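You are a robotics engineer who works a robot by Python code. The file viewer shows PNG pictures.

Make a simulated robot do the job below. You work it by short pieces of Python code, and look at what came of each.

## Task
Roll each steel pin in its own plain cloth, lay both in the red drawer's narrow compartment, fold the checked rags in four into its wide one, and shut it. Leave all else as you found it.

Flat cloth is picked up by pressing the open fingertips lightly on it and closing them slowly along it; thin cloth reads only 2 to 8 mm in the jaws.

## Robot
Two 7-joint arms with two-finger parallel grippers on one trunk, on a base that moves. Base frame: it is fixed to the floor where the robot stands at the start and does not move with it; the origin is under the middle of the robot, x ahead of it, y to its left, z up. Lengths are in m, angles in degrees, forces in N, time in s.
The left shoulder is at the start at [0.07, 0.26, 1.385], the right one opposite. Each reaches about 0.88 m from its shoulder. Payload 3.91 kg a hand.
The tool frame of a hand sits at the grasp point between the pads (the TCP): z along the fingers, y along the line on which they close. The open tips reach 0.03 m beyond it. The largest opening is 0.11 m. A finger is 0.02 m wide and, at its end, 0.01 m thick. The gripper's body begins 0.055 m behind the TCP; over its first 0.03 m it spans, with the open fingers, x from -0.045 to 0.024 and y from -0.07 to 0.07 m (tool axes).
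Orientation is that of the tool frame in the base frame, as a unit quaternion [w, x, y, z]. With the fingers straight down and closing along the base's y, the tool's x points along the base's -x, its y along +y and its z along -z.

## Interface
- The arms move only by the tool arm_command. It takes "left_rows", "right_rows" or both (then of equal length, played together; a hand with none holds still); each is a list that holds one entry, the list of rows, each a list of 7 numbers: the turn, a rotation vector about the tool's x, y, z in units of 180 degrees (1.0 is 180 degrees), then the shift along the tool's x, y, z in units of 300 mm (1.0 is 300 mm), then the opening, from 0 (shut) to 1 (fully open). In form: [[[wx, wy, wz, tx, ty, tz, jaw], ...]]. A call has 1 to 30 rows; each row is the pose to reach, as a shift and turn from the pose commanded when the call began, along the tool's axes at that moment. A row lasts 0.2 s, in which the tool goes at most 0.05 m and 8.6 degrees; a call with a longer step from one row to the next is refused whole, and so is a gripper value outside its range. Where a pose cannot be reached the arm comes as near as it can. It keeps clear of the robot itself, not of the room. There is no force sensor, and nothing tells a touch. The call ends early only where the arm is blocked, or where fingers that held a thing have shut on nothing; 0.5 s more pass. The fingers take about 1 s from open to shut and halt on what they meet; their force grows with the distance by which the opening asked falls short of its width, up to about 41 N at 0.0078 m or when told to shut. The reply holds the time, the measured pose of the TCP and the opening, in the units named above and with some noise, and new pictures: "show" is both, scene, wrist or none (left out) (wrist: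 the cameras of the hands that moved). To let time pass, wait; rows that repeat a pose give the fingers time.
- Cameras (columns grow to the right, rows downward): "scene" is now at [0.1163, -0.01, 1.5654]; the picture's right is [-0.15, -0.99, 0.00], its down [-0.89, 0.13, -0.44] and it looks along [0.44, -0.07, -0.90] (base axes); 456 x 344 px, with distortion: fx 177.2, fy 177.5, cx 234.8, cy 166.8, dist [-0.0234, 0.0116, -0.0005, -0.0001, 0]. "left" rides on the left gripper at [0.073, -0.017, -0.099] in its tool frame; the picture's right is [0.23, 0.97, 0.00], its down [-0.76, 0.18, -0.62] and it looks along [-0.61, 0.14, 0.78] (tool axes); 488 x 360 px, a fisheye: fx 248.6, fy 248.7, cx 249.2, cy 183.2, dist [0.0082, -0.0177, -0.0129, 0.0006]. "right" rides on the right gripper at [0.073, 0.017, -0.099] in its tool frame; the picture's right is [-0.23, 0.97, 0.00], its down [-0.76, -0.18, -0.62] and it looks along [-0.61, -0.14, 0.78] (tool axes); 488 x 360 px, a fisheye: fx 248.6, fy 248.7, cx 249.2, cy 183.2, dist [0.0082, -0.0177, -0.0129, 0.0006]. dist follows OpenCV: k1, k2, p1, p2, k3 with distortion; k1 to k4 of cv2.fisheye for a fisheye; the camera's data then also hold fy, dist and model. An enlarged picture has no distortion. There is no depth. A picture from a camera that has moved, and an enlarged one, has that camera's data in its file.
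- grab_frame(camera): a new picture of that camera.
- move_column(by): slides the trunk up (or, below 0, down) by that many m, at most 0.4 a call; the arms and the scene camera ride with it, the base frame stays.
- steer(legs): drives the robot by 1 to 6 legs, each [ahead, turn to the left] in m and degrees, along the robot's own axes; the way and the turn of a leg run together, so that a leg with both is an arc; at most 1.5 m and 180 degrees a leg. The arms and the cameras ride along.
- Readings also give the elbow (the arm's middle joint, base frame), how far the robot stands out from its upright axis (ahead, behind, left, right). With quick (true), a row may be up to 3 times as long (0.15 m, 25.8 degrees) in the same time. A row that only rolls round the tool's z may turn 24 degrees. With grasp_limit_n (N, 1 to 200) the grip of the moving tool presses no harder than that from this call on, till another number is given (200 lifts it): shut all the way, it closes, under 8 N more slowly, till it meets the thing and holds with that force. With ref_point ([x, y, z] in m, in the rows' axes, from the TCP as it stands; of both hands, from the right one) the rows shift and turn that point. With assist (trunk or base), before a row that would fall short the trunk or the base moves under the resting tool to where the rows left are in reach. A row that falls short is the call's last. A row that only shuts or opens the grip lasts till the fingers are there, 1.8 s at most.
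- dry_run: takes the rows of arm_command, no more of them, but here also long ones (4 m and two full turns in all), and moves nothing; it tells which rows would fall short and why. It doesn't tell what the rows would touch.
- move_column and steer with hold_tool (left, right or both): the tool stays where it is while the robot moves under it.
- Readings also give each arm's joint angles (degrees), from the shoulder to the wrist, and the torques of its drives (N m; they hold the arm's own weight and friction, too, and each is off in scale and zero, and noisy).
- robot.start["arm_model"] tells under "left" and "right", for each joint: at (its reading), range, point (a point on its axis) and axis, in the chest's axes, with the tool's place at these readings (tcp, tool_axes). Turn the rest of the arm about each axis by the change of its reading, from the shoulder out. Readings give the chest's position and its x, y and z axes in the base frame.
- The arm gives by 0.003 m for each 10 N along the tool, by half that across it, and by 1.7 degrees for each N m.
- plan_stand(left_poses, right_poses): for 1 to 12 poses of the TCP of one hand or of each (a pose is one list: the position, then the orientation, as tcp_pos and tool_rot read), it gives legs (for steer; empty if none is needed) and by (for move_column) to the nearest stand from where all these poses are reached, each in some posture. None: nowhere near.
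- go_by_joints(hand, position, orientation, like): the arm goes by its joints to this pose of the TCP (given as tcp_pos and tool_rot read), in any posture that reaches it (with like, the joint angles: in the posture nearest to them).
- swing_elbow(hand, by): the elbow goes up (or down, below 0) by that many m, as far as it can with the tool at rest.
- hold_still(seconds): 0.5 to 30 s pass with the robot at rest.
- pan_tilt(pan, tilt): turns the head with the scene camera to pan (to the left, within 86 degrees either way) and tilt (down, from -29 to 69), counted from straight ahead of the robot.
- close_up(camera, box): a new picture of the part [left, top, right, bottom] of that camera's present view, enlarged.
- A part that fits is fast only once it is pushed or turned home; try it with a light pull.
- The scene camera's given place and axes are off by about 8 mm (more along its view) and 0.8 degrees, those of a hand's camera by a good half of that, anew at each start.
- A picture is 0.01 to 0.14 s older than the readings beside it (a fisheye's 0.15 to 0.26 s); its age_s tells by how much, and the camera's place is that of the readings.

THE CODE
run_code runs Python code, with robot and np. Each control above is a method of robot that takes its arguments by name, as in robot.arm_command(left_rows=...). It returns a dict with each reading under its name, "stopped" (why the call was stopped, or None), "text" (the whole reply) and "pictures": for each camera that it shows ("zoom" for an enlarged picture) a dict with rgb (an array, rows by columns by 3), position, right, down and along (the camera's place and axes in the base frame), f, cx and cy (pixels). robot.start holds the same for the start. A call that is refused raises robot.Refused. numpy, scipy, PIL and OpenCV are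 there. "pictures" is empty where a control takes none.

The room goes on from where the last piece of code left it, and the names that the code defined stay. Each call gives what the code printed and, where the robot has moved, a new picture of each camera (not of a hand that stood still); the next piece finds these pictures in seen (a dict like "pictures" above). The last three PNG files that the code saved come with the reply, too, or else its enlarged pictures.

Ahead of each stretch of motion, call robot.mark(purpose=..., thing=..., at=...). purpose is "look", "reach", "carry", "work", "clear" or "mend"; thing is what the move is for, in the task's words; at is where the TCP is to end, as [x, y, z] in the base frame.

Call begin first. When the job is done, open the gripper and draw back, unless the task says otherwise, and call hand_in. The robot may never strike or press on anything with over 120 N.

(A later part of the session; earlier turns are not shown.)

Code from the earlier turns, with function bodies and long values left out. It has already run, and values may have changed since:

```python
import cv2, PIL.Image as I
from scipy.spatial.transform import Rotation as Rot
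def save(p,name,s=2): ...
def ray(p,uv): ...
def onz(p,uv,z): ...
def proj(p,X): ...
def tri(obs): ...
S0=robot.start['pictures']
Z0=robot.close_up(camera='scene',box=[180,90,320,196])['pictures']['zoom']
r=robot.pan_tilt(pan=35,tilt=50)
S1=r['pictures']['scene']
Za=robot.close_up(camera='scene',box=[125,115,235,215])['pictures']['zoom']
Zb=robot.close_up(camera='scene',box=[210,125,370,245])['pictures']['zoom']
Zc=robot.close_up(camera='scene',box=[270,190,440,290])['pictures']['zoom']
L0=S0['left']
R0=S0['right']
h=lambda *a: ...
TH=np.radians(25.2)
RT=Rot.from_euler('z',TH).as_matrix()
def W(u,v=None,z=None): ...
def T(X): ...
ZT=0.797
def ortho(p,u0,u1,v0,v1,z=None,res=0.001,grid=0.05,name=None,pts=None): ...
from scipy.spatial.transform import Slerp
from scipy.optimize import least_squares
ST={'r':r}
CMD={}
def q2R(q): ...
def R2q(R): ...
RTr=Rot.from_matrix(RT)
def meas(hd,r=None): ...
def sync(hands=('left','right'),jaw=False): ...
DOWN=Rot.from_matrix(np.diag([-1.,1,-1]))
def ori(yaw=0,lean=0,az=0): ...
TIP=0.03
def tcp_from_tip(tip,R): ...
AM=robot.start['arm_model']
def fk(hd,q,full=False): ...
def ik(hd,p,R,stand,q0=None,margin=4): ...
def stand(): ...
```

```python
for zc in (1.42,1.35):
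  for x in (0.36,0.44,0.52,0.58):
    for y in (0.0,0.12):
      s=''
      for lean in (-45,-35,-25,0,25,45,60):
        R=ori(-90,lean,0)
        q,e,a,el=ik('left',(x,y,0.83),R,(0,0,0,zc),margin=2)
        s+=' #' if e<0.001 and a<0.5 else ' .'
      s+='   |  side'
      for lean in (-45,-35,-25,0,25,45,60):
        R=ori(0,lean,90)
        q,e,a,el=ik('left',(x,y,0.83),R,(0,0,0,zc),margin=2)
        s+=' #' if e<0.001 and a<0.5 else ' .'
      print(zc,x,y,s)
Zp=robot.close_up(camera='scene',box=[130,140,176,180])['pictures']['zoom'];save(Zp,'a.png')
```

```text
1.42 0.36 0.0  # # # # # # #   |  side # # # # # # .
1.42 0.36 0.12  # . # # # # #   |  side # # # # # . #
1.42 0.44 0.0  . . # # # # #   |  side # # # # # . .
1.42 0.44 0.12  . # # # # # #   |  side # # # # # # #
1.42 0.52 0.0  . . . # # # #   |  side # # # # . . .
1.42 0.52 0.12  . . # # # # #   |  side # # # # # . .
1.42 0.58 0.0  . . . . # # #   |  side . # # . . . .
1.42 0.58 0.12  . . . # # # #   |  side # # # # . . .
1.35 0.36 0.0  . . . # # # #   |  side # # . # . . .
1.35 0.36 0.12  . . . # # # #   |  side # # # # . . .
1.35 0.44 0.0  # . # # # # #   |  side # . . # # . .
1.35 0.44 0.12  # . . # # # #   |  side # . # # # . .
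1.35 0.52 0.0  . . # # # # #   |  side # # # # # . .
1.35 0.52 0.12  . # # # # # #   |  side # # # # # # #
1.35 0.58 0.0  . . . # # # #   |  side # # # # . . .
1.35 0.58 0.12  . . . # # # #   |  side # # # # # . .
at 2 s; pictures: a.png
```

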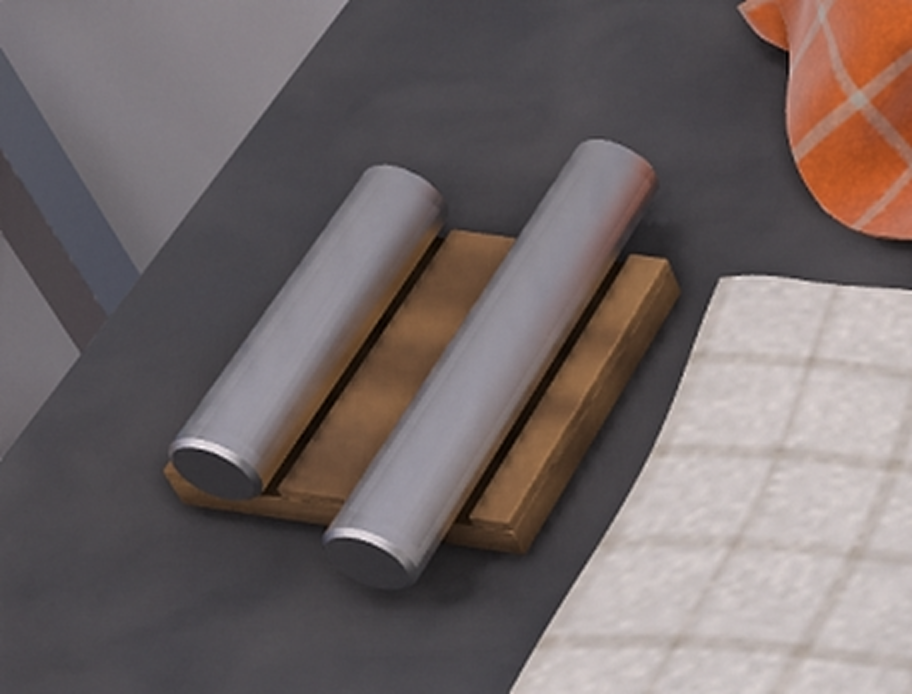

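```python
from scipy.interpolate import PchipInterpolator
def K(l=None,r=None,v=0.04,n=None,w=7.5): return dict(left=l,right=r,v=v,n=n,w=w)
def plan(keys,smooth=True,start=None):
    start=start or CMD
    hands=[hd for hd in ('left','right') if any(k[hd] is not None for k in keys)]
    seq={hd:[start[hd]] for hd in hands};ts=[0]
    for k in keys:
        n=1
        for hd in hands:
            a=seq[hd][-1];b=k[hd] if k[hd] is not None else a
            b=tuple(b)+(None,)*(3-len(b))
            b=(a[0] if b[0] is None else np.array(b[0],float),a[1] if b[1] is None else b[1],a[2] if b[2] is None else b[2])
            seq[hd].append(b)
            n=max(n,int(np.ceil(np.linalg.norm(b[0]-a[0])/k['v']-1e-6)),int(np.ceil(np.degrees((a[1].inv()*b[1]).magnitude())/k['w']-1e-6)))
        ts.append(ts[-1]+max(n,k['n'] or 1))
    ts=np.array(ts,float)
    for it in range(30):
        tt=np.arange(1,ts[-1]+1);out={};bad=set()
        for hd in hands:
            P=np.array([s[0] for s in seq[hd]])
            p=PchipInterpolator(ts,P)(tt) if smooth and len(ts)>2 else np.c_[[np.interp(tt,ts,P[:,i]) for i in range(3)]].T
            R=Slerp(ts,Rot.concatenate([s[1] for s in seq[hd]]))(tt)
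            j=np.interp(tt,ts,[s[2] for s in seq[hd]])
            out[hd]=[(p[i],R[i],j[i]) for i in range(len(tt))]
            d=np.linalg.norm(np.diff(np.vstack([P[0],p]),axis=0),axis=1)
            for i in np.where(d>LIM[0])[0]: bad.add(int(np.searchsorted(ts,tt[i])))
        if not bad: break
        for s in bad: ts[s:]+=1
    return out
LIM=[0.049]
def torows(base,poses):
    p0,R0_,_=base;rows=[]
    for p,R,j in poses:
        rows.append([float(x) for x in np.r_[(R0_.inv()*R).as_rotvec()/np.pi,R0_.inv().apply(p-p0)/0.3,np.clip(j/0.11,0,1)]])
    return rows
def status():
    r=ST['r']
    for hd in ('left','right'):
        p,R=meas(hd);c=CMD[hd]
        print(f" {hd}: p{p.round(4)} err{((p-c[0])*1000).round(1)} {np.degrees((R.inv()*c[1]).magnitude()):.1f}deg gap {r[hd+'_finger_gap']} q{r[hd+'_joint angles']} el{T(r[hd+'_elbow']).round(2)}")
    print(' t',r['time_s'],'stand',np.array(stand()).round(4))
def dry(keys,smooth=True,start=None):
    out=plan(keys,smooth,start);n=len(next(iter(out.values())))
    idx=np.unique(np.round(np.linspace(0,n-1,min(n,30))).astype(int))
    try:
        r=robot.dry_run(**{hd+'_rows':[torows(CMD[hd],[out[hd][i] for i in idx])] for hd in out})
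        print('dry',n,':',r['text'][:700])
    except robot.Refused as e: print('dry refused',e)
class Stop(Exception): pass
def move(keys,smooth=True,show=None,verbose=True,**kw):
    out=plan(keys,smooth);n=len(next(iter(out.values())))
    nc=int(np.ceil(n/30));ed=np.round(np.linspace(0,n,nc+1)).astype(int)
    for a,b in zip(ed[:-1],ed[1:]):
        args={hd+'_rows':[torows(CMD[hd],out[hd][a:b])] for hd in out}
        if show and b==n: args['show']=show
        r=robot.arm_command(**args,**kw);ST['r']=r
        for hd in out: CMD[hd]=out[hd][b-1]
        extra=[l for l in r['text'].split('\n') if l.split(':')[0] not in KNOWN]
        if extra: print('  >>',extra)
        if r['stopped']:
            print('STOPPED',r['stopped']);status();sync(list(out));raise Stop(r['stopped'])
    if verbose: status()
    return r
KNOWN=set(l.split(':')[0] for l in robot.start['text'].split('\n'))
def mark(purpose,thing,p): robot.mark(purpose=purpose,thing=thing,at=[float(x) for x in W(p)])
def base(r):
    ST['r']=r;sync()
    extra=[l for l in r['text'].split('\n') if l.split(':')[0] not in KNOWN]
    if extra or r['stopped']: print('  >>',extra,r['stopped'])
    status();return r
def rob(x,y,z,st=None):
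    st=st or stand();c,s=np.cos(np.radians(st[2])),np.sin(np.radians(st[2]))
    return np.array([st[0]+c*x-s*y,st[1]+s*x+c*y,z])
pl=rob(0.36,0.40,0.99);pr=rob(0.34,-0.33,0.99)
mark('reach','steel pin',rob(0.36,0.40,0.99,(0.17,0.08,-10)))
move([K(l=(CMD['left'][0]+[0,0.02,0.06],),r=(CMD['right'][0]+[0,0,0.05],)),K(l=(pl,ori(-25.2+10),0.056),r=(pr,ori(-25.2),0.06))])
r=base(robot.steer(legs=[[0,50.4],[0.188,0],[0,-35.2]]))
S2=r['pictures']['scene']
```

```text
>> ["right hand out of reach, approached as far as the arm can: row 1 (row 1: the arm would meet the robot's body; short by 0.018 m and 0.0 degrees)", "left joints allow a turn about the tool's z of: [10.0, -190.0]", "right joints allow a turn about the tool's z of: [210.0, 0.0]"]
 left: p[ 0.447  -0.0868  0.8743] err[ -49.2 -295.3 -115.7] 10.0deg gap 0.11 q[8.7, -3.4, -21.6, 95.2, 0.3, -104.4, 21.5] el[0.24 0.14 1.02]
 right: p[ 0.2673 -0.4055  0.8488] err[ 100.    38.  -141.2] 0.0deg gap 0.11 q[0.7, 1.3, -4.1, 100.9, 6.8, -101.6, -2.6] el[-0.02 -0.29  1.01]
 t 2.2 stand [ -0.0002   0.0001 -25.2      1.3849]
 left: p[0.6251 0.115  0.8743] err[0. 0. 0.] 0.0deg gap 0.11 q[8.8, -3.4, -21.6, 95.1, 0.4, -104.4, 21.6] el[0.36 0.28 1.02]
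 right: p[ 0.5348 -0.2398  0.8489] err[0. 0. 0.] 0.0deg gap 0.11 q[0.7, 1.3, -4.1, 101.0, 6.8, -101.7, -2.7] el[ 0.23 -0.2   1.01]
 t 7.9 stand [ 0.1706  0.0813 -9.9394  1.3849]
at 8 s; pictures: scene, right, left
```

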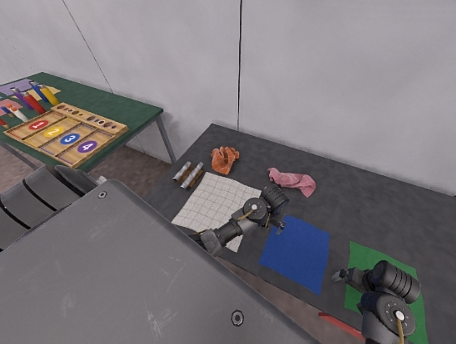

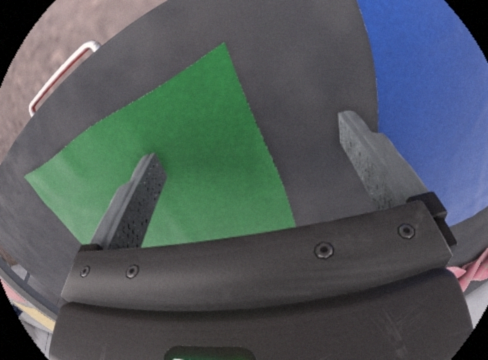

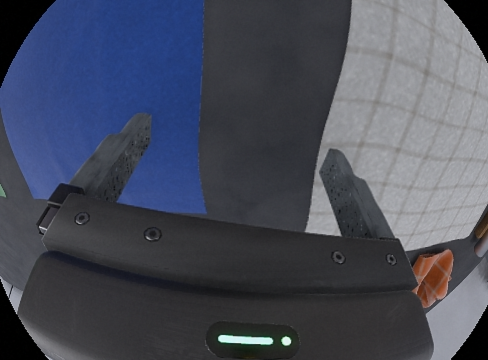

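```python
L2=seen['left'];R2=seen['right']
Z2=[robot.close_up(camera='scene',box=b)['pictures']['zoom'] for b in ([160,135,270,255],[245,205,430,344])]
def move(keys,smooth=True,show=None,verbose=True,check=True,**kw):
    out=plan(keys,smooth);n=len(next(iter(out.values())))
    if check:
        idx=np.unique(np.round(np.linspace(0,n-1,min(n,30))).astype(int))
        d=robot.dry_run(**{hd+'_rows':[torows(CMD[hd],[out[hd][i] for i in idx])] for hd in out})
        if 'short by' in d['text'] or 'out of reach' in d['text'] or 'fall short' in d['text'].replace('would not fall short','').replace('none would fall short',''):
            print('DRY',n,d['text'][:900]);raise Stop('dry')
    nc=int(np.ceil(n/30));ed=np.round(np.linspace(0,n,nc+1)).astype(int)
    for a,b in zip(ed[:-1],ed[1:]):
        args={hd+'_rows':[torows(CMD[hd],out[hd][a:b])] for hd in out}
        if show and b==n: args['show']=show
        r=robot.arm_command(**args,**kw);ST['r']=r
        for hd in out: CMD[hd]=out[hd][b-1]
        extra=[l for l in r['text'].split('\n') if l.split(':')[0] not in KNOWN and 'joints allow' not in l]
        if extra: print('  >>',extra)
        if r['stopped'] or any('short by' in l or 'out of reach' in l for l in extra):
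            print('STOPPED',r['stopped']);status();sync(list(out));raise Stop(r['stopped'])
    if verbose: status()
    return r
sync(jaw=True)
mark('look','steel pins and cloths',CMD['left'][0])
r=base(robot.pan_tilt(pan=12,tilt=60));S3=r['pictures']['scene']
dry([K(l=((0.70,0.5,0.96),ori(0),0.056))])
dry([K(r=((0.53,-0.26,0.93),ori(-10),0.056))])
dry([K(r=((0.55,-0.32,0.93),ori(-10),0.056))])
```

```text
left: p[0.625  0.1148 0.8744] err[0. 0. 0.] 0.0deg gap 0.11 q[8.8, -3.4, -21.6, 95.1, 0.4, -104.4, 21.6] el[0.36 0.28 1.02]
 right: p[ 0.535  -0.24    0.8488] err[0. 0. 0.] 0.0deg gap 0.11 q[0.7, 1.3, -4.1, 101.0, 6.8, -101.7, -2.6] el[ 0.23 -0.2   1.01]
 t 9.1 stand [ 0.1707  0.0807 -9.8921  1.3849]
dry 11 : left hand would fall short: row 3, 4, 5, 6, 7, 8, 9, 10, 11 (row 3: the arm would meet the robot's body; short by 0.036 m and 1.0 degrees; another posture of the arm reaches the last pose; with assist the robot looks for a place from which the rows are in reach)
dry 3 : right hand would fall short: row 1, 2, 3 (row 1: the arm would meet the robot's body; short by 0.028 m and 0.0 degrees; another posture of the arm reaches the last pose; with assist the robot looks for a place from which the rows are in reach)
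dry 3 : right hand would fall short: row 1, 2, 3 (row 1: the arm would meet the robot's body; short by 0.038 m and 0.0 degrees; another posture of the arm reaches the last pose; with assist the robot looks for a place from which the rows are in reach)
at 9 s; pictures: scene, 015_zoom.png, 016_zoom.png
```

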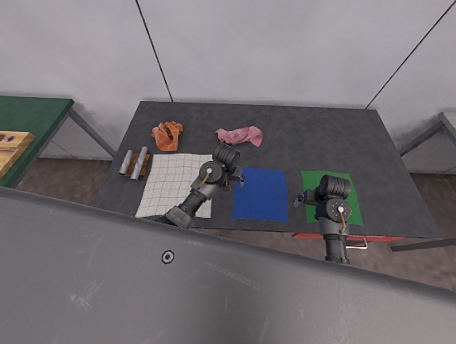

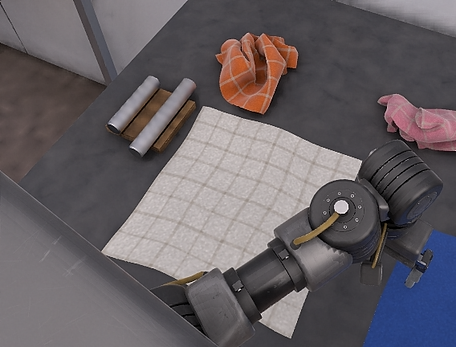

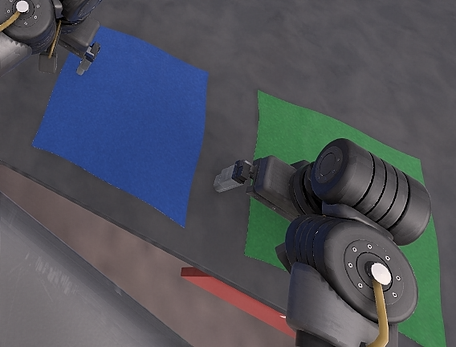

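```python
def zoomat(p,cam,Xs,pad=0.02):
    uv=proj(p,W(np.array(Xs,float)))
    a=uv.min(0);b=uv.max(0);H,Wd=p['rgb'].shape[:2]
    box=[int(max(0,a[0]-2)),int(max(0,a[1]-2)),int(min(Wd,b[0]+3)),int(min(H,b[1]+3))]
    z=robot.close_up(camera=cam,box=box)['pictures']['zoom'];z['cam']=cam;return z
def rect(u0,u1,v0,v1,z=None):
    z=ZT if z is None else z
    return [(u,v,z) for u in (u0,u1) for v in (v0,v1)]
Z3=[zoomat(S3,'scene',rect(*b)) for b in ((0.45,0.85,0.15,0.55),(0.45,0.76,-0.19,0.13),(0.45,0.76,-0.51,-0.2),(0.62,0.86,0.5,0.7),(0.8,1.1,-0.1,0.25),(0.8,1.1,0.35,0.62))]
views={'Z0':(Z0,'scene'),'Za':(Za,'scene'),'Zb':(Zb,'scene'),'Zc':(Zc,'scene'),'Z2a':(Z2[0],'scene'),'Z2b':(Z2[1],'scene'),'Z3a':(Z3[0],'scene'),'Z3b':(Z3[1],'scene'),'Z3c':(Z3[2],'scene'),'L0':(L0,'left'),'R0':(R0,'right'),'L2':(L2,'left'),'R2':(R2,'right')}
pts0=dict(wNL=(0.47,0.515),wNR=(0.48,0.19),wFR=(0.805,0.195),wFL=(0.795,0.52),bNL=(0.478,0.092),bNR=(0.475,-0.15),bFL=(0.728,0.085),bFR=(0.722,-0.153),gNL=(0.477,-0.23),gNR=(0.47,-0.467),gFL=(0.726,-0.236),gFR=(0.718,-0.474))
tiles=[];keys_=[]
for n,(u,v) in pts0.items():
    for vn,(p,c) in views.items():
        uv=proj(p,W(u,v,ZT))[0];H,Wd=p['rgb'].shape[:2]
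        if 0<uv[0]<Wd and 0<uv[1]<H:
            t=ortho(p,u-0.03,u+0.03,v-0.03,v+0.03,res=0.0006,grid=0)[:100,:100].copy()
            cv2.putText(t,f'{len(tiles)} {n} {vn}',(1,9),0,0.33,(255,255,0),1);cv2.circle(t,(50,50),1,(255,0,0),-1)
            tiles.append(t);keys_.append((n,vn))
while len(tiles)%12: tiles.append(np.zeros((100,100,3),np.uint8))
I.fromarray(np.vstack([np.hstack(tiles[i:i+12]) for i in range(0,len(tiles),12)])).save('a.png')
```

```text
at 9 s; pictures: a.png
```

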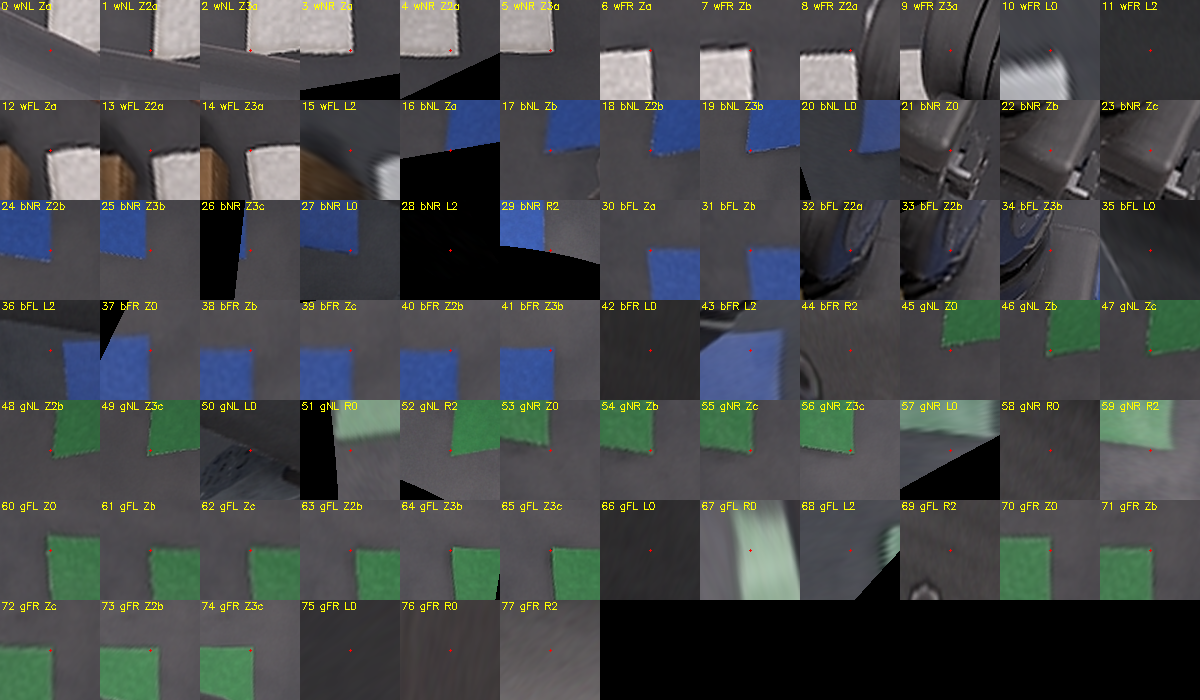

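```python
clk={1:(154,59),2:(247,54),3:(353,54),4:(458,57),5:(553,53),6:(651,50),7:(751,48),8:(857,55),10:(1064,56),12:(47,149),13:(152,154),14:(246,149),17:(546,153),18:(651,155),19:(746,153),20:(858,152),
24:(50,261),25:(145,259),27:(358,254),30:(648,249),31:(748,249),36:(63,342),37:(149,337),38:(252,350),39:(352,350),40:(457,351),41:(553,348),43:(783,330),45:(942,346),46:(1046,355),47:(1146,355),48:(53,457),49:(148,456),51:(336,441),52:(451,456),53:(549,445),54:(652,453),55:(752,453),56:(853,454),57:(995,437),59:(1173,449),
60:(48,536),61:(150,548),62:(250,548),63:(356,550),64:(451,547),65:(553,548),70:(1050,538),71:(1151,548),72:(52,648),73:(158,648),74:(253,648)}
OBS=[]
for i,(x,y) in clk.items():
    n,vn=keys_[i];u,v=pts0[n];x-=100*(i%12);y-=100*(i//12)
    OBS.append((n,vn,proj(views[vn][0],W(u+0.03-y*0.0006,v+0.03-x*0.0006,ZT))[0]))
CAL={c:np.zeros(6) for c in ('scene','left','right')}
def cal(p,c,x=None):
    if p.get('caled'): return p
    x=CAL[c] if x is None else x
    M=np.c_[p['right'],p['down'],p['along']];M2=M@Rot.from_rotvec(x[:3]).as_matrix()
    q=dict(p);q['right'],q['down'],q['along']=M2.T;q['position']=p['position']+M@x[3:];q['caled']=True;return q
names=list(pts0)
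def res(x):
    C=dict(scene=x[:6],left=x[6:12],right=x[12:18]);z=x[18];P=x[19:].reshape(-1,2);o=[]
    for n,vn,uv in OBS:
        p,c=views[vn];p=cal(p,c,C[c]);X=W(*P[names.index(n)],z)
        d=ray(p,uv)[0];e=X-p['position'];dist=np.linalg.norm(e);e=np.cross(d,e)
        o+=list(e/(0.0007+dist*0.0012))
    o+=list(x[:3]/np.radians(0.6))+list(x[3:6]/0.007)
    for k in (6,12): o+=list(x[k:k+3]/np.radians(0.35))+list(x[k+3:k+6]/0.0035)
    return np.array(o)
x0=np.r_[np.zeros(18),ZT,np.array([pts0[n] for n in names]).ravel()]
s=least_squares(res,x0,x_scale=0.01,loss='soft_l1');x=s.x
cov=np.linalg.inv(s.jac.T@s.jac);print('rms',np.sqrt(np.mean(s.fun**2)),'z',x[18],np.sqrt(cov[18,18]))
for i,c in enumerate(CAL): CAL[c]=x[6*i:6*i+6];print(c,np.degrees(CAL[c][:3]),CAL[c][3:]*1000,np.sqrt(np.diag(cov))[6*i+3:6*i+6]*1000)
for n,p in zip(names,x[19:].reshape(-1,2)):print(n,p)
ZT=float(x[18])
save(Z3[3],'a.png')
ortho(cal(Z3[3],'scene'),0.6,0.86,0.48,0.72,z=ZT+0.03,res=0.0004,grid=0.02,name='b.png');
```

```text
rms 0.2828392257605604 z 0.8022446638836432 0.002596945024605416
scene [ 0.254   0.3372 -0.0748] [-0.0965  1.1547  3.7784] [3.2709 3.7428 2.8892]
left [0.042  0.1738 0.7602] [ 2.8538  1.8679 -1.0886] [2.4747 2.4086 2.2152]
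right [-0.0419 -0.1835  0.4412] [0.3804 1.5255 2.1489] [2.5769 2.7166 2.4099]
wNL [0.4702 0.506 ]
wNR [0.4804 0.1823]
wFR [0.8057 0.1875]
wFL [0.7954 0.5119]
bNL [0.4789 0.0893]
bNR [ 0.4715 -0.1496]
bFL [0.7293 0.081 ]
bFR [ 0.7241 -0.1581]
gNL [ 0.4759 -0.2302]
gNR [ 0.4706 -0.4695]
gFL [ 0.7285 -0.2398]
gFR [ 0.7208 -0.4777]
at 9 s; pictures: a.png, b.png
```

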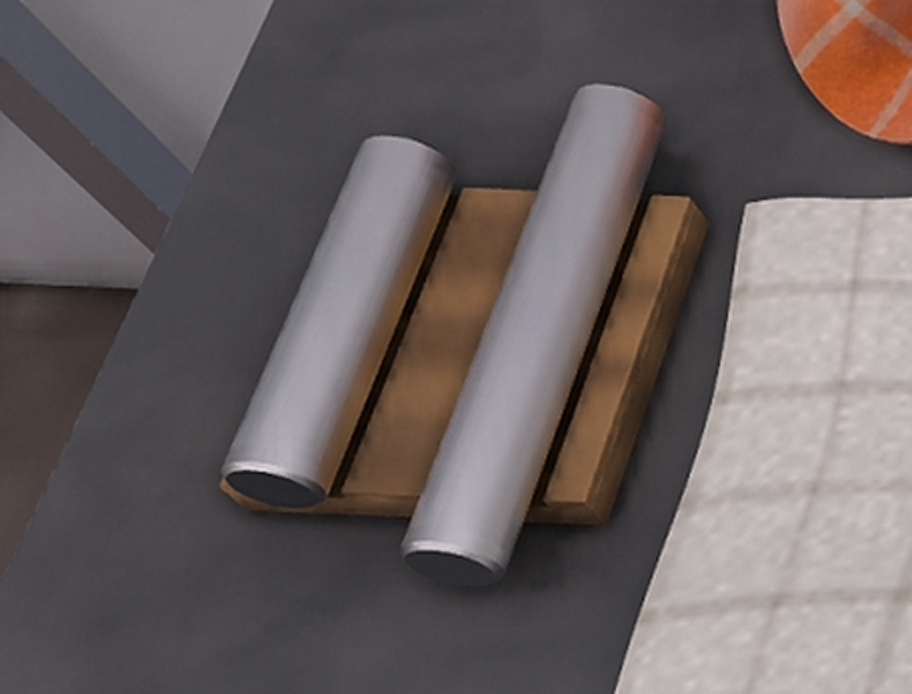

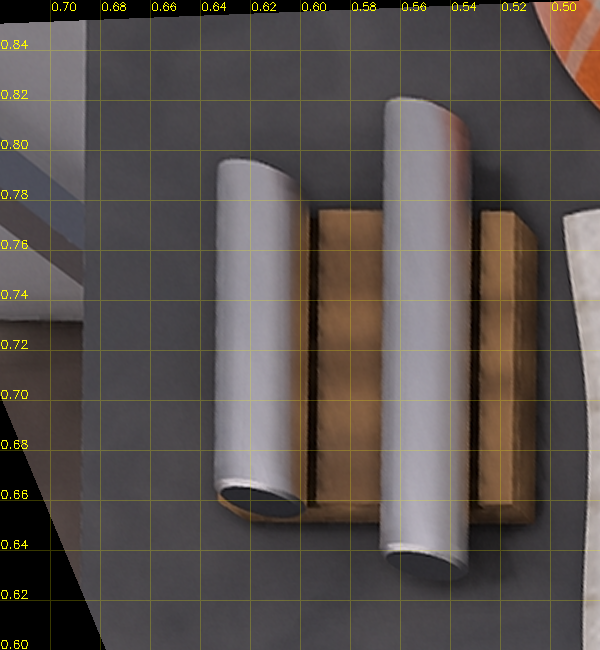

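```python
ZT=0.801
def triT(obs): X,e=tri(obs);return T(X),e
print(triT([(cal(Zp,'scene'),h(371,563)),(cal(Z3[3],'scene'),h(456,567))]))
print(triT([(cal(Zp,'scene'),h(216,472)),(cal(Z3[3],'scene'),h(276,486))]))
print('rack top',triT([(cal(Zp,'scene'),h(666,257)),(cal(Z3[3],'scene'),h(689,197))]),'bottom',triT([(cal(Zp,'scene'),h(527,553)),(cal(Z3[3],'scene'),h(608,523))]))
mark('reach','long steel pin',(0.72,0.555,0.84))
base(robot.swing_elbow(hand='left',by=0.09))
base(robot.swing_elbow(hand='right',by=0.09))
dry([K(l=((0.63,0.2,0.92),)),K(l=((0.70,0.55,0.93),ori(0),0.056))])
dry([K(r=((0.53,-0.26,0.93),ori(-10),0.056))])
```

```text
(array([0.6374, 0.553 , 0.825 ]), [0.0, 0.0])
(array([0.6641, 0.6204, 0.8243]), [0.0, 0.0])
rack top (array([0.7837, 0.522 , 0.8192]), [0.0003, 0.0003]) bottom (array([0.6675, 0.5248, 0.7987]), [0.0003, 0.0003])
  >> ['left hand out of reach, approached as far as the arm can: row 1'] None
 left: p[0.625  0.1148 0.8744] err[0. 0. 0.] 0.0deg gap 0.11 q[8.8, -3.4, -21.6, 95.1, 0.4, -104.4, 21.6] el[0.36 0.28 1.02]
 right: p[ 0.535  -0.24    0.8488] err[0. 0. 0.] 0.0deg gap 0.11 q[0.7, 1.3, -4.1, 101.0, 6.8, -101.7, -2.6] el[ 0.23 -0.2   1.01]
 t 9.6 stand [ 0.1707  0.0808 -9.8921  1.3849]
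  >> ['right hand out of reach, approached as far as the arm can: row 1'] None
 left: p[0.6253 0.115  0.8744] err[0. 0. 0.] 0.0deg gap 0.11 q[8.8, -3.4, -21.6, 95.1, 0.4, -104.5, 21.6] el[0.36 0.28 1.02]
 right: p[ 0.5351 -0.24    0.8488] err[0. 0. 0.] 0.0deg gap 0.11 q[4.1, -9.1, 19.3, 98.7, -46.7, -103.7, 27.0] el[ 0.26 -0.15  1.01]
 t 11.1 stand [ 0.171   0.081  -9.8921  1.3849]
dry 12 : left hand would fall short: row 2, 3, 4, 5, 6, 7, 8, 9, 10, 11, 12 (row 2: the arm would meet the robot's body; short by 0.022 m and 0.0 degrees; another posture of the arm reaches the last pose; with assist the robot looks for a place from which the rows are in reach)
dry 3 : right hand would fall short: row 1, 2, 3 (row 1: the arm would meet the robot's body; short by 0.017 m and 0.0 degrees; another posture of the arm reaches the last pose; with assist the robot looks for a place from which the rows are in reach)
at 11 s; pictures: scene
```

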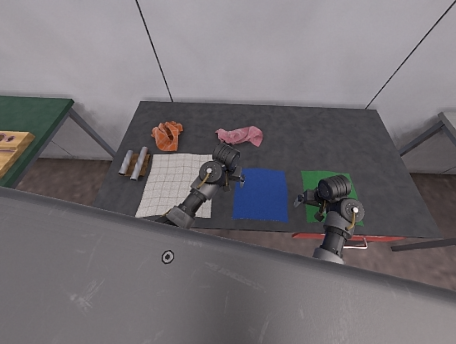

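```python
base(robot.move_column(by=0.044))
dry([K(l=((0.66,0.3,0.93),ori(0,15,0),0.056)),K(l=((0.7275,0.554,0.92),ori(0))),K(l=((0.7275,0.554,0.85),))])
dry([K(r=((0.50,-0.33,0.95),ori(-10,30,-10),0.056))])
for yaw in (-90,90):
  dry([K(l=((0.7275,0.554,0.9),ori(0)),v=0.2,w=40),K(l=((0.57,0.2,0.89),ori(yaw*0.7)),v=0.1,w=20),K(l=((0.57,-0.03,0.87),ori(yaw))),K(l=((0.57,-0.03,0.84),))])
```

```text
left: p[0.6251 0.1148 0.9174] err[0. 0. 0.] 0.0deg gap 0.11 q[8.8, -3.4, -21.6, 95.0, 0.4, -104.3, 21.6] el[0.36 0.28 1.06]
 right: p[ 0.5353 -0.2402  0.8923] err[0. 0. 0.] 0.0deg gap 0.11 q[4.1, -9.1, 19.3, 98.5, -46.8, -103.7, 27.0] el[ 0.26 -0.15  1.06]
 t 12.2 stand [ 0.1709  0.0806 -9.8921  1.4289]
dry 15 : every row is in reach
dry 5 : right hand would fall short: row 5 (row 5: the arm would meet the robot's body; short by 0.023 m and 6.0 degrees; another posture of the arm reaches the last pose; with assist the robot looks for a place from which the rows are in reach)
dry 46 : left hand would fall short: row 3, 4, 5, 6, 7, 8, 9, 10, 11, 12, 13, 14, 15, 16, 17, 18, 19, 20, 21, 22, 23, 24, 25, 26, 27, 28, 29, 30 (row 3: the arm would meet the robot's body; short by 0.036 m and 0.0 degrees; another posture of the arm reaches the last pose; with assist the robot looks for a place from which the rows are in reach)
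dry 46 : left hand would fall short: row 3, 4, 5, 6, 7, 8, 9, 10, 11, 12, 13, 14, 15, 16, 17, 18, 19, 28, 29, 30 (row 3: the arm would meet the robot's body; short by 0.036 m and 0.0 degrees; another posture of the arm reaches the last pose; with assist the robot looks for a place from which the rows are in reach)
at 12 s; pictures: scene, right, left
```

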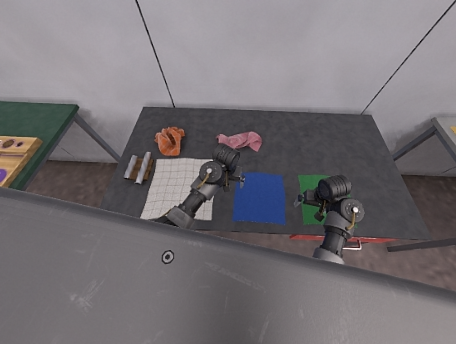

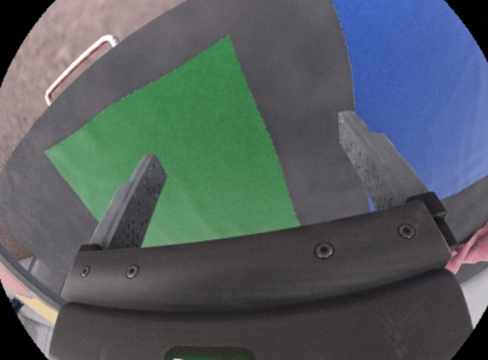

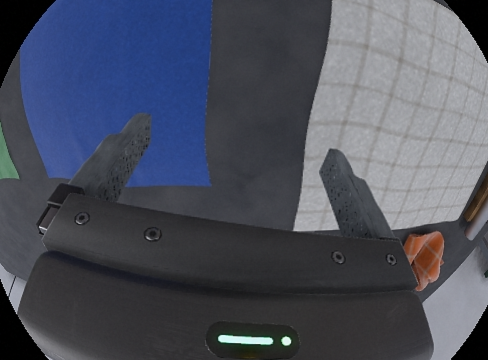

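```python
L3=seen['left'];R3=seen['right']
app=[K(l=((0.66,0.3,0.93),ori(0,15,0),0.056)),K(l=((0.7275,0.554,0.90),ori(0)))]
for yaw in (-90,90):
  dry(app+[K(l=((0.7275,0.554,0.85),)),K(l=((0.72,0.55,0.89),ori(0))),K(l=((0.60,0.25,0.88),ori(yaw*0.6))),K(l=((0.57,-0.03,0.865),ori(yaw))),K(l=((0.57,-0.03,0.84),))])
mark('reach','long steel pin',(0.7275,0.554,0.85))
r=move(app,show='wrist')
La=r['pictures']['left']
def overlay(p,cam,X,name,s=2,lines=False):
    p=cal(p,cam);im=cv2.resize(p['rgb'],None,fx=s,fy=s,interpolation=cv2.INTER_CUBIC)
    for q in proj(p,W(np.array(X,float))):
        if abs(q).max()<5000: cv2.circle(im,(int(q[0]*s+(s-1)/2),int(q[1]*s+(s-1)/2)),2,(255,0,0),-1)
    I.fromarray(im).save(name)
def ring(u,v,z,r,ax='u'):
    a=np.linspace(0,2*np.pi,16,endpoint=False)
    return [(u,v+r*np.cos(t),z+r*np.sin(t)) if ax=='u' else (u+r*np.cos(t),v,z+r*np.sin(t)) for t in a]
overlay(La,'left',ring(0.6374,0.553,0.825,0.015)+ring(0.818,0.553,0.825,0.015)+ring(0.6641,0.6204,0.8243,0.015)+ring(0.793,0.6204,0.8243,0.015),'a.png')
```

```text
dry 35 : left hand would fall short: row 28, 29, 30 (row 28: the arm would meet the robot's body; short by 0.044 m and 7.0 degrees; another posture of the arm reaches the last pose; with assist the robot looks for a place from which the rows are in reach)
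dry 35 : left hand would fall short: row 28, 29, 30 (row 28: the arm would meet the robot's body; short by 0.044 m and 7.0 degrees; another posture of the arm reaches the last pose; with assist the robot looks for a place from which the rows are in reach)
 left: p[0.7277 0.554  0.9016] err[ 0.2 -0.   1.6] 0.4deg gap 0.0561 q[20.2, 14.9, 35.0, 69.4, -3.4, -94.3, -24.2] el[0.45 0.41 1.1 ]
 right: p[ 0.5352 -0.24    0.8928] err[-0.   0.1  0.5] 0.0deg gap 0.11 q[4.2, -9.1, 19.3, 98.6, -46.7, -103.8, 27.0] el[ 0.26 -0.15  1.06]
 t 15.9 stand [ 0.1706  0.0806 -9.8921  1.4288]
at 16 s; pictures: scene, left, a.png
```

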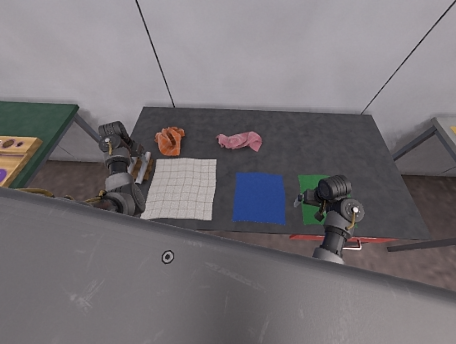

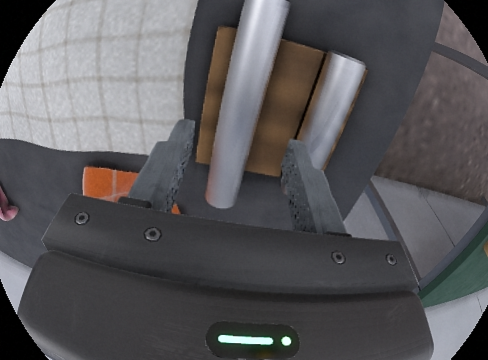

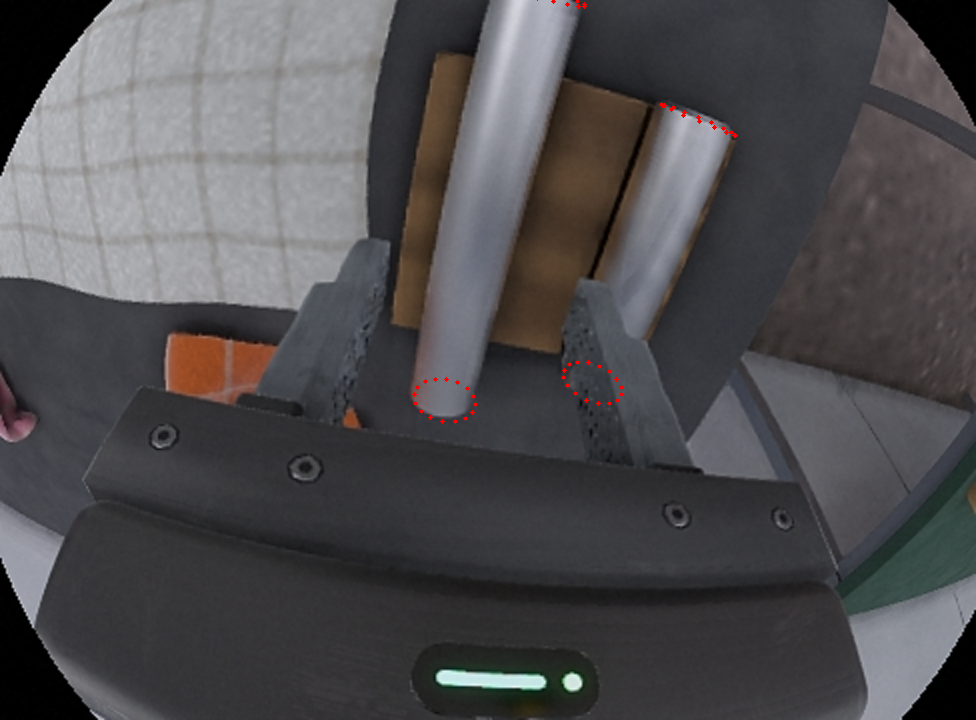

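```python
Lc=cal(La,'left');Zr=cal(Z3[3],'scene')
print(triT([(Lc,h(438,55)),(Zr,h(585,502))]),triT([(Lc,h(393,322)),(Zr,h(689,197))]))
print('white FL',triT([(Lc,h(330,312)),(Zr,h(746,203))]))
move([K(l=((0.726,0.554,0.868),ori(0),0.048),v=0.025),K(l=((0.726,0.554,0.851),),v=0.01)])
print(ST['r']['left_joint torques'])
r=move([K(l=(None,None,0.0))],show='wrist',check=False)
print(ST['r']['left_joint torques'])
```

```text
(array([0.6665, 0.5241, 0.8165]), [0.0005, 0.0005]) (array([0.7845, 0.5234, 0.8171]), [0.0005, 0.0005])
white FL (array([0.7759, 0.4966, 0.8286]), [0.0001, 0.0001])
 left: p[0.726  0.5545 0.8527] err[-0.   0.5  1.7] 0.4deg gap 0.048 q[20.6, 15.6, 34.3, 59.2, -3.2, -84.8, -24.0] el[0.45 0.42 1.1 ]
 right: p[ 0.5353 -0.2399  0.8929] err[0.  0.3 0.6] 0.0deg gap 0.11 q[4.2, -9.1, 19.3, 98.6, -46.7, -103.8, 27.0] el[ 0.26 -0.15  1.06]
 t 17.5 stand [ 0.1707  0.0809 -9.8921  1.4288]
[14.27, 10.15, -0.19, 7.44, 0.01, -0.06, -0.03]
 left: p[0.7261 0.5531 0.8523] err[ 0.1 -0.9  1.3] 0.2deg gap 0.0295 q[20.6, 15.5, 34.4, 59.3, -3.3, -84.9, -24.0] el[0.45 0.42 1.1 ]
 right: p[ 0.5354 -0.2399  0.8928] err[0.1 0.3 0.5] 0.0deg gap 0.11 q[4.2, -9.1, 19.3, 98.6, -46.7, -103.8, 27.0] el[ 0.26 -0.15  1.06]
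 t 18.3 stand [ 0.171   0.0811 -9.9047  1.4288]
[15.35, 11.94, 0.74, 7.6, 0.19, 0.17, -0.04]
at 18 s; pictures: scene, left
```

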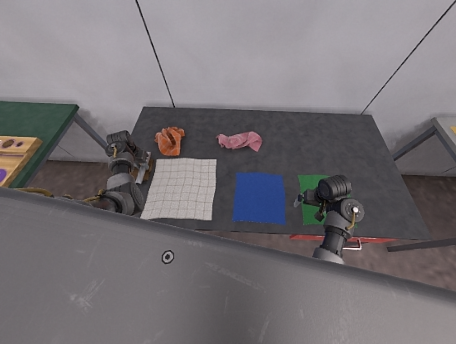

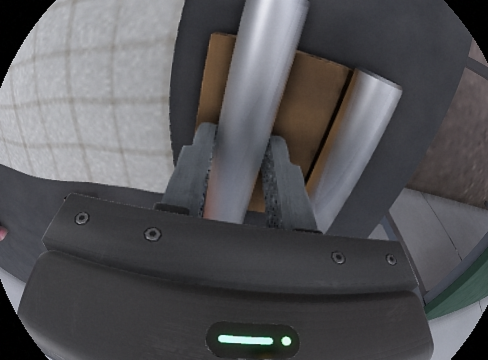

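```python
def trim(hd,d): c=CMD[hd];CMD[hd]=(c[0]+np.array(d),c[1],c[2])
trim('left',(0,0,0.0014))
mark('carry','long steel pin',(0.568,-0.033,0.846))
move([K(l=((0.726,0.554,0.865),),v=0.008),K(l=((0.72,0.548,0.895),),v=0.02)])
print(ST['r']['left_joint torques'])
assert ST['r']['left_finger_gap']>0.02
def rebase(r,st0):
    """keep the commanded poses through a move of the base"""
    ST['r']=r;st1=stand();D=Rot.from_euler('z',st1[2]-st0[2],degrees=True)
    for hd in CMD:
        p,R,j=CMD[hd];q=D.apply(p-np.array([st0[0],st0[1],st0[3]]))+np.array([st1[0],st1[1],st1[3]]);CMD[hd]=(q,D*R,j)
    extra=[l for l in r['text'].split('\n') if l.split(':')[0] not in KNOWN]
    if extra or r['stopped']: print('  >>',extra,r['stopped'])
    status();return r
def steer(legs,**kw): st0=stand();return rebase(robot.steer(legs=legs,**kw),st0)
r=steer([[0,-12]])
carry=[K(l=((0.62,0.22,0.885),ori(-55))),K(l=((0.568,-0.025,0.87),ori(-91.8))),K(l=((0.568,-0.033,0.853),),v=0.012)]
dry(carry+[K(l=((0.568,-0.033,0.84),))])
```

```text
left: p[0.72   0.5477 0.8947] err[ 0.  -0.3 -0.3] 0.3deg gap 0.0295 q[18.8, 13.8, 35.1, 71.0, -3.5, -94.2, -23.8] el[0.44 0.41 1.09]
 right: p[ 0.5358 -0.2393  0.893 ] err[0.5 0.9 0.7] 0.1deg gap 0.11 q[4.2, -9.1, 19.3, 98.6, -46.7, -103.8, 27.0] el[ 0.26 -0.15  1.06]
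 t 19.5 stand [ 0.1714  0.0817 -9.8921  1.4288]
[17.93, 13.66, -0.45, 9.89, -0.01, -0.02, -0.05]
 left: p[0.806  0.4224 0.8948] err[-0.2  0.6 -0.2] 0.3deg gap 0.0295 q[18.8, 13.9, 35.2, 71.0, -3.6, -94.2, -23.9] el[0.5  0.34 1.09]
 right: p[ 0.4605 -0.309   0.8924] err[0.1 1.2 0.1] 0.1deg gap 0.11 q[4.1, -9.1, 19.3, 98.7, -46.7, -103.7, 27.0] el[ 0.21 -0.16  1.06]
 t 21.1 stand [  0.172    0.0809 -21.9897   1.4288]
dry 17 : every row is in reach
at 21 s; pictures: scene, right, left
```

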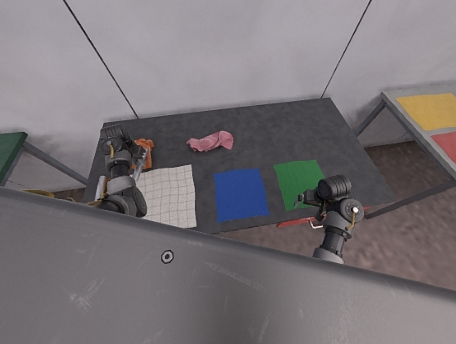

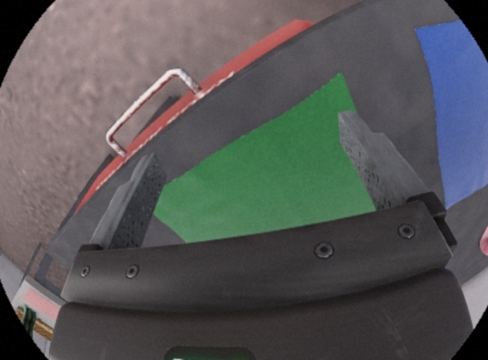

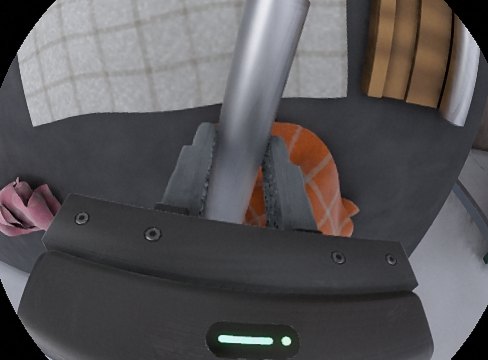

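```python
R4=seen['right'];L4=seen['left'];S4=seen['scene']
trim('right',(0,0.001,0))
move(carry)
print(ST['r']['left_joint torques'])
for z in (0.848,0.845):
    r=move([K(l=((0.568,-0.033,z),))],show='wrist');print(ST['r']['left_joint torques'])
```

```text
left: p[ 0.5682 -0.0331  0.8513] err[ 0.2 -0.1 -1.7] 0.4deg gap 0.0295 q[9.1, -5.5, -26.7, 81.2, -25.3, -92.3, -17.1] el[0.4  0.22 1.06]
 right: p[ 0.4603 -0.3091  0.8923] err[-0.1  0.   0. ] 0.1deg gap 0.11 q[4.1, -9.1, 19.3, 98.6, -46.7, -103.7, 27.0] el[ 0.21 -0.16  1.06]
 t 25.3 stand [  0.1717   0.0805 -21.9782   1.4288]
[14.86, -8.18, -0.43, 10.49, 0.11, 0.01, -0.11]
 left: p[ 0.5683 -0.033   0.8471] err[ 0.3 -0.  -0.9] 0.4deg gap 0.0295 q[9.3, -5.2, -27.2, 80.4, -25.1, -91.4, -16.9] el[0.4  0.22 1.06]
 right: p[ 0.4603 -0.3091  0.8923] err[-0.1  0.   0. ] 0.1deg gap 0.11 q[4.1, -9.1, 19.3, 98.6, -46.7, -103.7, 27.0] el[ 0.21 -0.16  1.06]
 t 25.9 stand [  0.1717   0.0805 -21.9782   1.4288]
[14.38, -7.67, -0.13, 10.43, 0.03, -0.2, -0.07]
 left: p[ 0.5685 -0.033   0.8435] err[ 0.5  0.  -1.5] 0.4deg gap 0.0295 q[9.5, -5.0, -27.5, 79.6, -25.0, -90.7, -16.7] el[0.4  0.22 1.06]
 right: p[ 0.4603 -0.3092  0.8923] err[-0.1 -0.1  0. ] 0.1deg gap 0.11 q[4.1, -9.1, 19.3, 98.7, -46.7, -103.7, 27.0] el[ 0.21 -0.16  1.06]
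 t 26.5 stand [  0.1717   0.0805 -21.9782   1.4288]
[14.3, -8.58, -0.07, 10.73, -0.05, -0.17, -0.14]
at 26 s; pictures: scene, left
```

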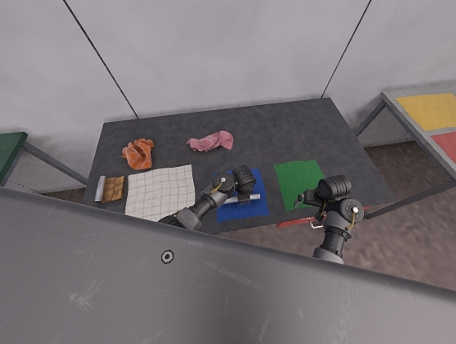

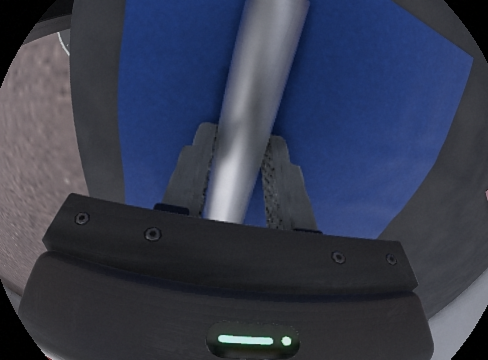

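```python
def tq(hd): return np.array(ST['r'][hd+'_joint torques'])
z=0.845
for i in range(4):
    z-=0.0025
    r=move([K(l=((0.568,-0.033,z),))],verbose=False);print(z,meas('left')[0],tq('left'))
    if tq('left')[3]<8.8: break
L5=robot.grab_frame(camera='left')['pictures']['left']
```

```text
0.8425 [ 0.5682 -0.0328  0.8416] [14.04 -8.27  0.17  9.69 -0.04 -0.18 -0.12]
0.8400000000000001 [ 0.5678 -0.0329  0.8411] [13.14 -7.17 -0.29  8.11  0.04 -0.16 -0.05]
at 27 s; pictures: scene
```

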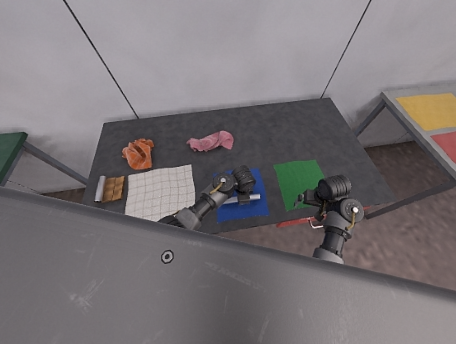

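```python
mark('clear','long steel pin',(0.568,-0.033,0.88))
move([K(l=((0.568,-0.033,0.841),None,0.046),n=3)],check=False,verbose=False)
YB=-1.85
go=[K(l=((0.566,-0.03,0.875),None,0.046),r=((0.47,-0.27,0.885),ori(10),0.07),v=0.02),K(l=((0.503,0.045,0.868),ori(-90+YB),0.032),r=((0.497,-0.115,0.868),ori(90+YB),0.032)),K(l=((0.503,0.045,0.845),),r=((0.497,-0.115,0.845),),v=0.015)]
dry(go+[K(l=((0.503,0.045,0.828),),r=((0.497,-0.115,0.828),)),K(l=((0.54,0.045,0.89),),r=((0.535,-0.115,0.89),)),K(l=((0.6,0.045,0.86),),r=((0.595,-0.115,0.86),))])
```

```text
dry 23 : right hand would fall short: row 23 (row 23: the arm would meet the robot's body; short by 0.031 m and 0.0 degrees; another posture of the arm reaches the last pose; with assist the robot looks for a place from which the rows are in reach)
at 28 s; pictures: scene, left
```

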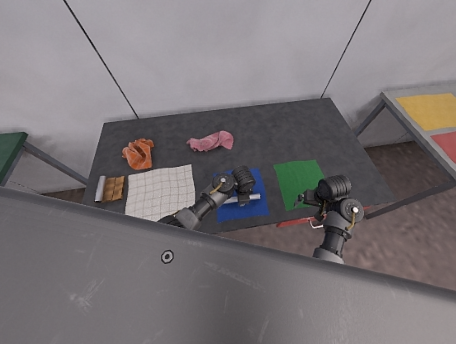

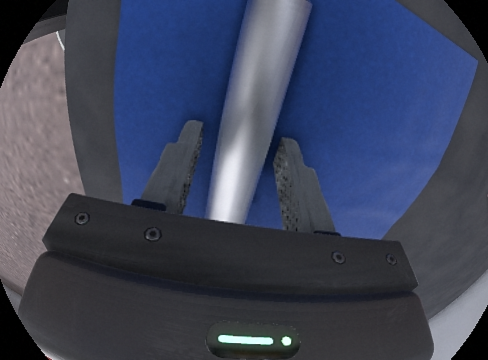

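```python
def ik2(hd,p,R,q2,st=None,q0=None):
    """IK with the shoulder's abduction fixed"""
    st=st or stand();Rc=Rot.from_euler('z',st[2],degrees=True);c=np.array([st[0],st[1],st[3]])
    pl=Rc.inv().apply(np.array(p)-c);Rl=(Rc.inv()*R).as_matrix();rg=np.array(AM[hd]['range']);idx=[0,2,3,4,5,6];best=None
    for q7 in (0,100,-100):
      for q5 in (0,50,-50):
        g=np.array([15,-20 if hd=='left' else -20,75,q5,-80,q7.__float__()])
        def f(x):
            a,b=fk(hd,np.insert(x,1,q2));return np.r_[(a-pl)*100,Rot.from_matrix(b@Rl.T).as_rotvec()*20]
        s=least_squares(f,g,bounds=(rg[idx,0]+1,rg[idx,1]-1),max_nfev=30)
        if best is None or s.cost<best.cost: best=s
        if best.cost<1e-4: break
      if best.cost<1e-4: break
    q=np.insert(best.x,1,q2);return q.round(1),round(float(np.sqrt(2*best.cost)),2),(Rc.apply(fk(hd,q,True)[2][3])+c).round(2)
for p in ((0.497,-0.115,0.83),(0.54,-0.115,0.89),(0.595,-0.115,0.86)):
    for q2 in (-10,0,8,15,25,40): print(p,ik2('right',p,ori(88),q2))
```

```text
(0.497, -0.115, 0.83) (array([   5.8,  -10. ,  -39. ,   77.4,   66.4,  -85.6, -136.5]), 0.0, array([ 0.23, -0.13,  1.06]))
(0.497, -0.115, 0.83) (array([ 14.7,   0. , -30.7,  75.1, -74.2, -82.3,  -6.1]), 0.0, array([ 0.26, -0.22,  1.07]))
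(0.497, -0.115, 0.83) (array([ 32.4,   8. , -65.6,  74.1, -77.5, -56.6,  26.2]), 0.0, array([ 0.33, -0.29,  1.12]))
(0.497, -0.115, 0.83) (array([ 40.1,  15. , -83.3,  83. , -65.1, -44.8,  32.3]), 2.27, array([ 0.34, -0.34,  1.15]))
(0.497, -0.115, 0.83) (array([ 37.6,  25. , -84.6,  93.4, -50.5, -43.7,  23.3]), 6.29, array([ 0.29, -0.39,  1.15]))
(0.497, -0.115, 0.83) (array([ 34.2,  40. , -87.6, 106.2, -29.5, -39.3,   9.4]), 13.08, array([ 0.22, -0.46,  1.17]))
(0.54, -0.115, 0.89) (array([   8.9,  -10. ,  -17.4,   85.9,  -42.2, -100.1,  -49.4]), 0.0, array([ 0.25, -0.15,  1.07]))
(0.54, -0.115, 0.89) (array([  15.4,    0. ,  -54.5,   88.2,   52.8, -102.4, -108.8]), 1.54, array([ 0.26, -0.21,  1.07]))
(0.54, -0.115, 0.89) (array([ 51.4,   8. , -86.2,  79.9, -77.9, -36.8,  46. ]), 0.62, array([ 0.41, -0.32,  1.19]))
(0.54, -0.115, 0.89) (array([ 50.2,  15. , -86.2,  87.9, -70.4, -36.9,  42.3]), 3.32, array([ 0.38, -0.36,  1.19]))
(0.54, -0.115, 0.89) (array([ 47.5,  25. , -86.4,  97.4, -57.4, -37.1,  33.9]), 7.32, array([ 0.33, -0.41,  1.19]))
(0.54, -0.115, 0.89) (array([ 42.9,  40. , -87.9, 109.5, -36.5, -36. ,  18.9]), 13.83, array([ 0.25, -0.47,  1.2 ]))
(0.595, -0.115, 0.86) (array([ 16.4, -10. , -30.5,  70.7,   6.2, -89.9, -84.3]), 0.0, array([ 0.29, -0.16,  1.08]))
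(0.595, -0.115, 0.86) (array([ 49.9,   0. , -80.5,  56.2, -71.2, -37.2,  26.3]), 0.1, array([ 0.42, -0.27,  1.19]))
(0.595, -0.115, 0.86) (array([ 49.5,   8. , -83.4,  69.5, -65.3, -35.8,  28.7]), 2.93, array([ 0.4 , -0.32,  1.19]))
(0.595, -0.115, 0.86) (array([ 48.3,  15. , -84.6,  79. , -58.2, -35.4,  27.2]), 5.67, array([ 0.37, -0.35,  1.18]))
(0.595, -0.115, 0.86) (array([ 46.1,  25. , -86.1,  90.2, -46.3, -34.6,  21.8]), 9.93, array([ 0.33, -0.41,  1.18]))
(0.595, -0.115, 0.86) (array([ 42.9,  40. , -88.2, 104.1, -29.8, -31.7,  12.4]), 17.14, array([ 0.25, -0.47,  1.2 ]))
at 28 s; pictures: none, as the robot has not moved
```

```python
def flap(vl,vr,lean0=0,lean1=0,ue=0.6):
    L=lambda u,z,le,j=None:(tcp_from_tip((u,vl,z),ori(-90+YB,le,YB)),ori(-90+YB,le,YB),j)
    Rr=lambda u,z,le,j=None:(tcp_from_tip((u-0.005,vr,z),ori(90+YB,le,YB)),ori(90+YB,le,YB),j)
    return [K(l=((0.566,-0.03,0.875),None,0.046),r=((0.47,-0.27,0.885),ori(10),0.07),v=0.02),K(l=L(0.503,0.838,lean0,0.032),r=Rr(0.503,0.838,lean0,0.032)),K(l=L(0.503,0.8,lean0),r=Rr(0.503,0.8,lean0)),K(l=L(0.54,0.86,lean0),r=Rr(0.54,0.86,lean0)),K(l=L(ue,0.83,lean1),r=Rr(ue,0.83,lean1))]
for a in ((0.045,-0.115),(0.055,-0.125),(0.065,-0.135),(0.045,-0.115,0,15),(0.045,-0.115,0,0,0.585),(0.035,-0.105,0,0,0.585)):
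    print(a);dry(flap(*a))
```

```text
(0.045, -0.115)
dry 21 : right hand would fall short: row 21 (row 21: the arm would meet the robot's body; short by 0.031 m and 0.0 degrees; another posture of the arm reaches the last pose; with assist the robot looks for a place from which the rows are in reach)
(0.055, -0.125)
dry 21 : right hand would fall short: row 21 (row 21: the arm would meet the robot's body; short by 0.021 m and 0.0 degrees; another posture of the arm reaches the last pose; with assist the robot looks for a place from which the rows are in reach)
(0.065, -0.135)
dry 21 : every row is in reach
(0.045, -0.115, 0, 15)
dry 21 : every row is in reach
(0.045, -0.115, 0, 0, 0.585)
dry 21 : right hand would fall short: row 21 (row 21: the arm would meet the robot's body; short by 0.004 m and 0.0 degrees; another posture of the arm reaches the last pose; with assist the robot looks for a place from which the rows are in reach)
(0.035, -0.105, 0, 0, 0.585)
dry 21 : right hand would fall short: row 21 (row 21: the arm would meet the robot's body; short by 0.023 m and 0.0 degrees; the last pose is in reach with the trunk moved by -0.15 m; with assist the robot looks for a place from which the rows are in reach)
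at 28 s; pictures: scene
```

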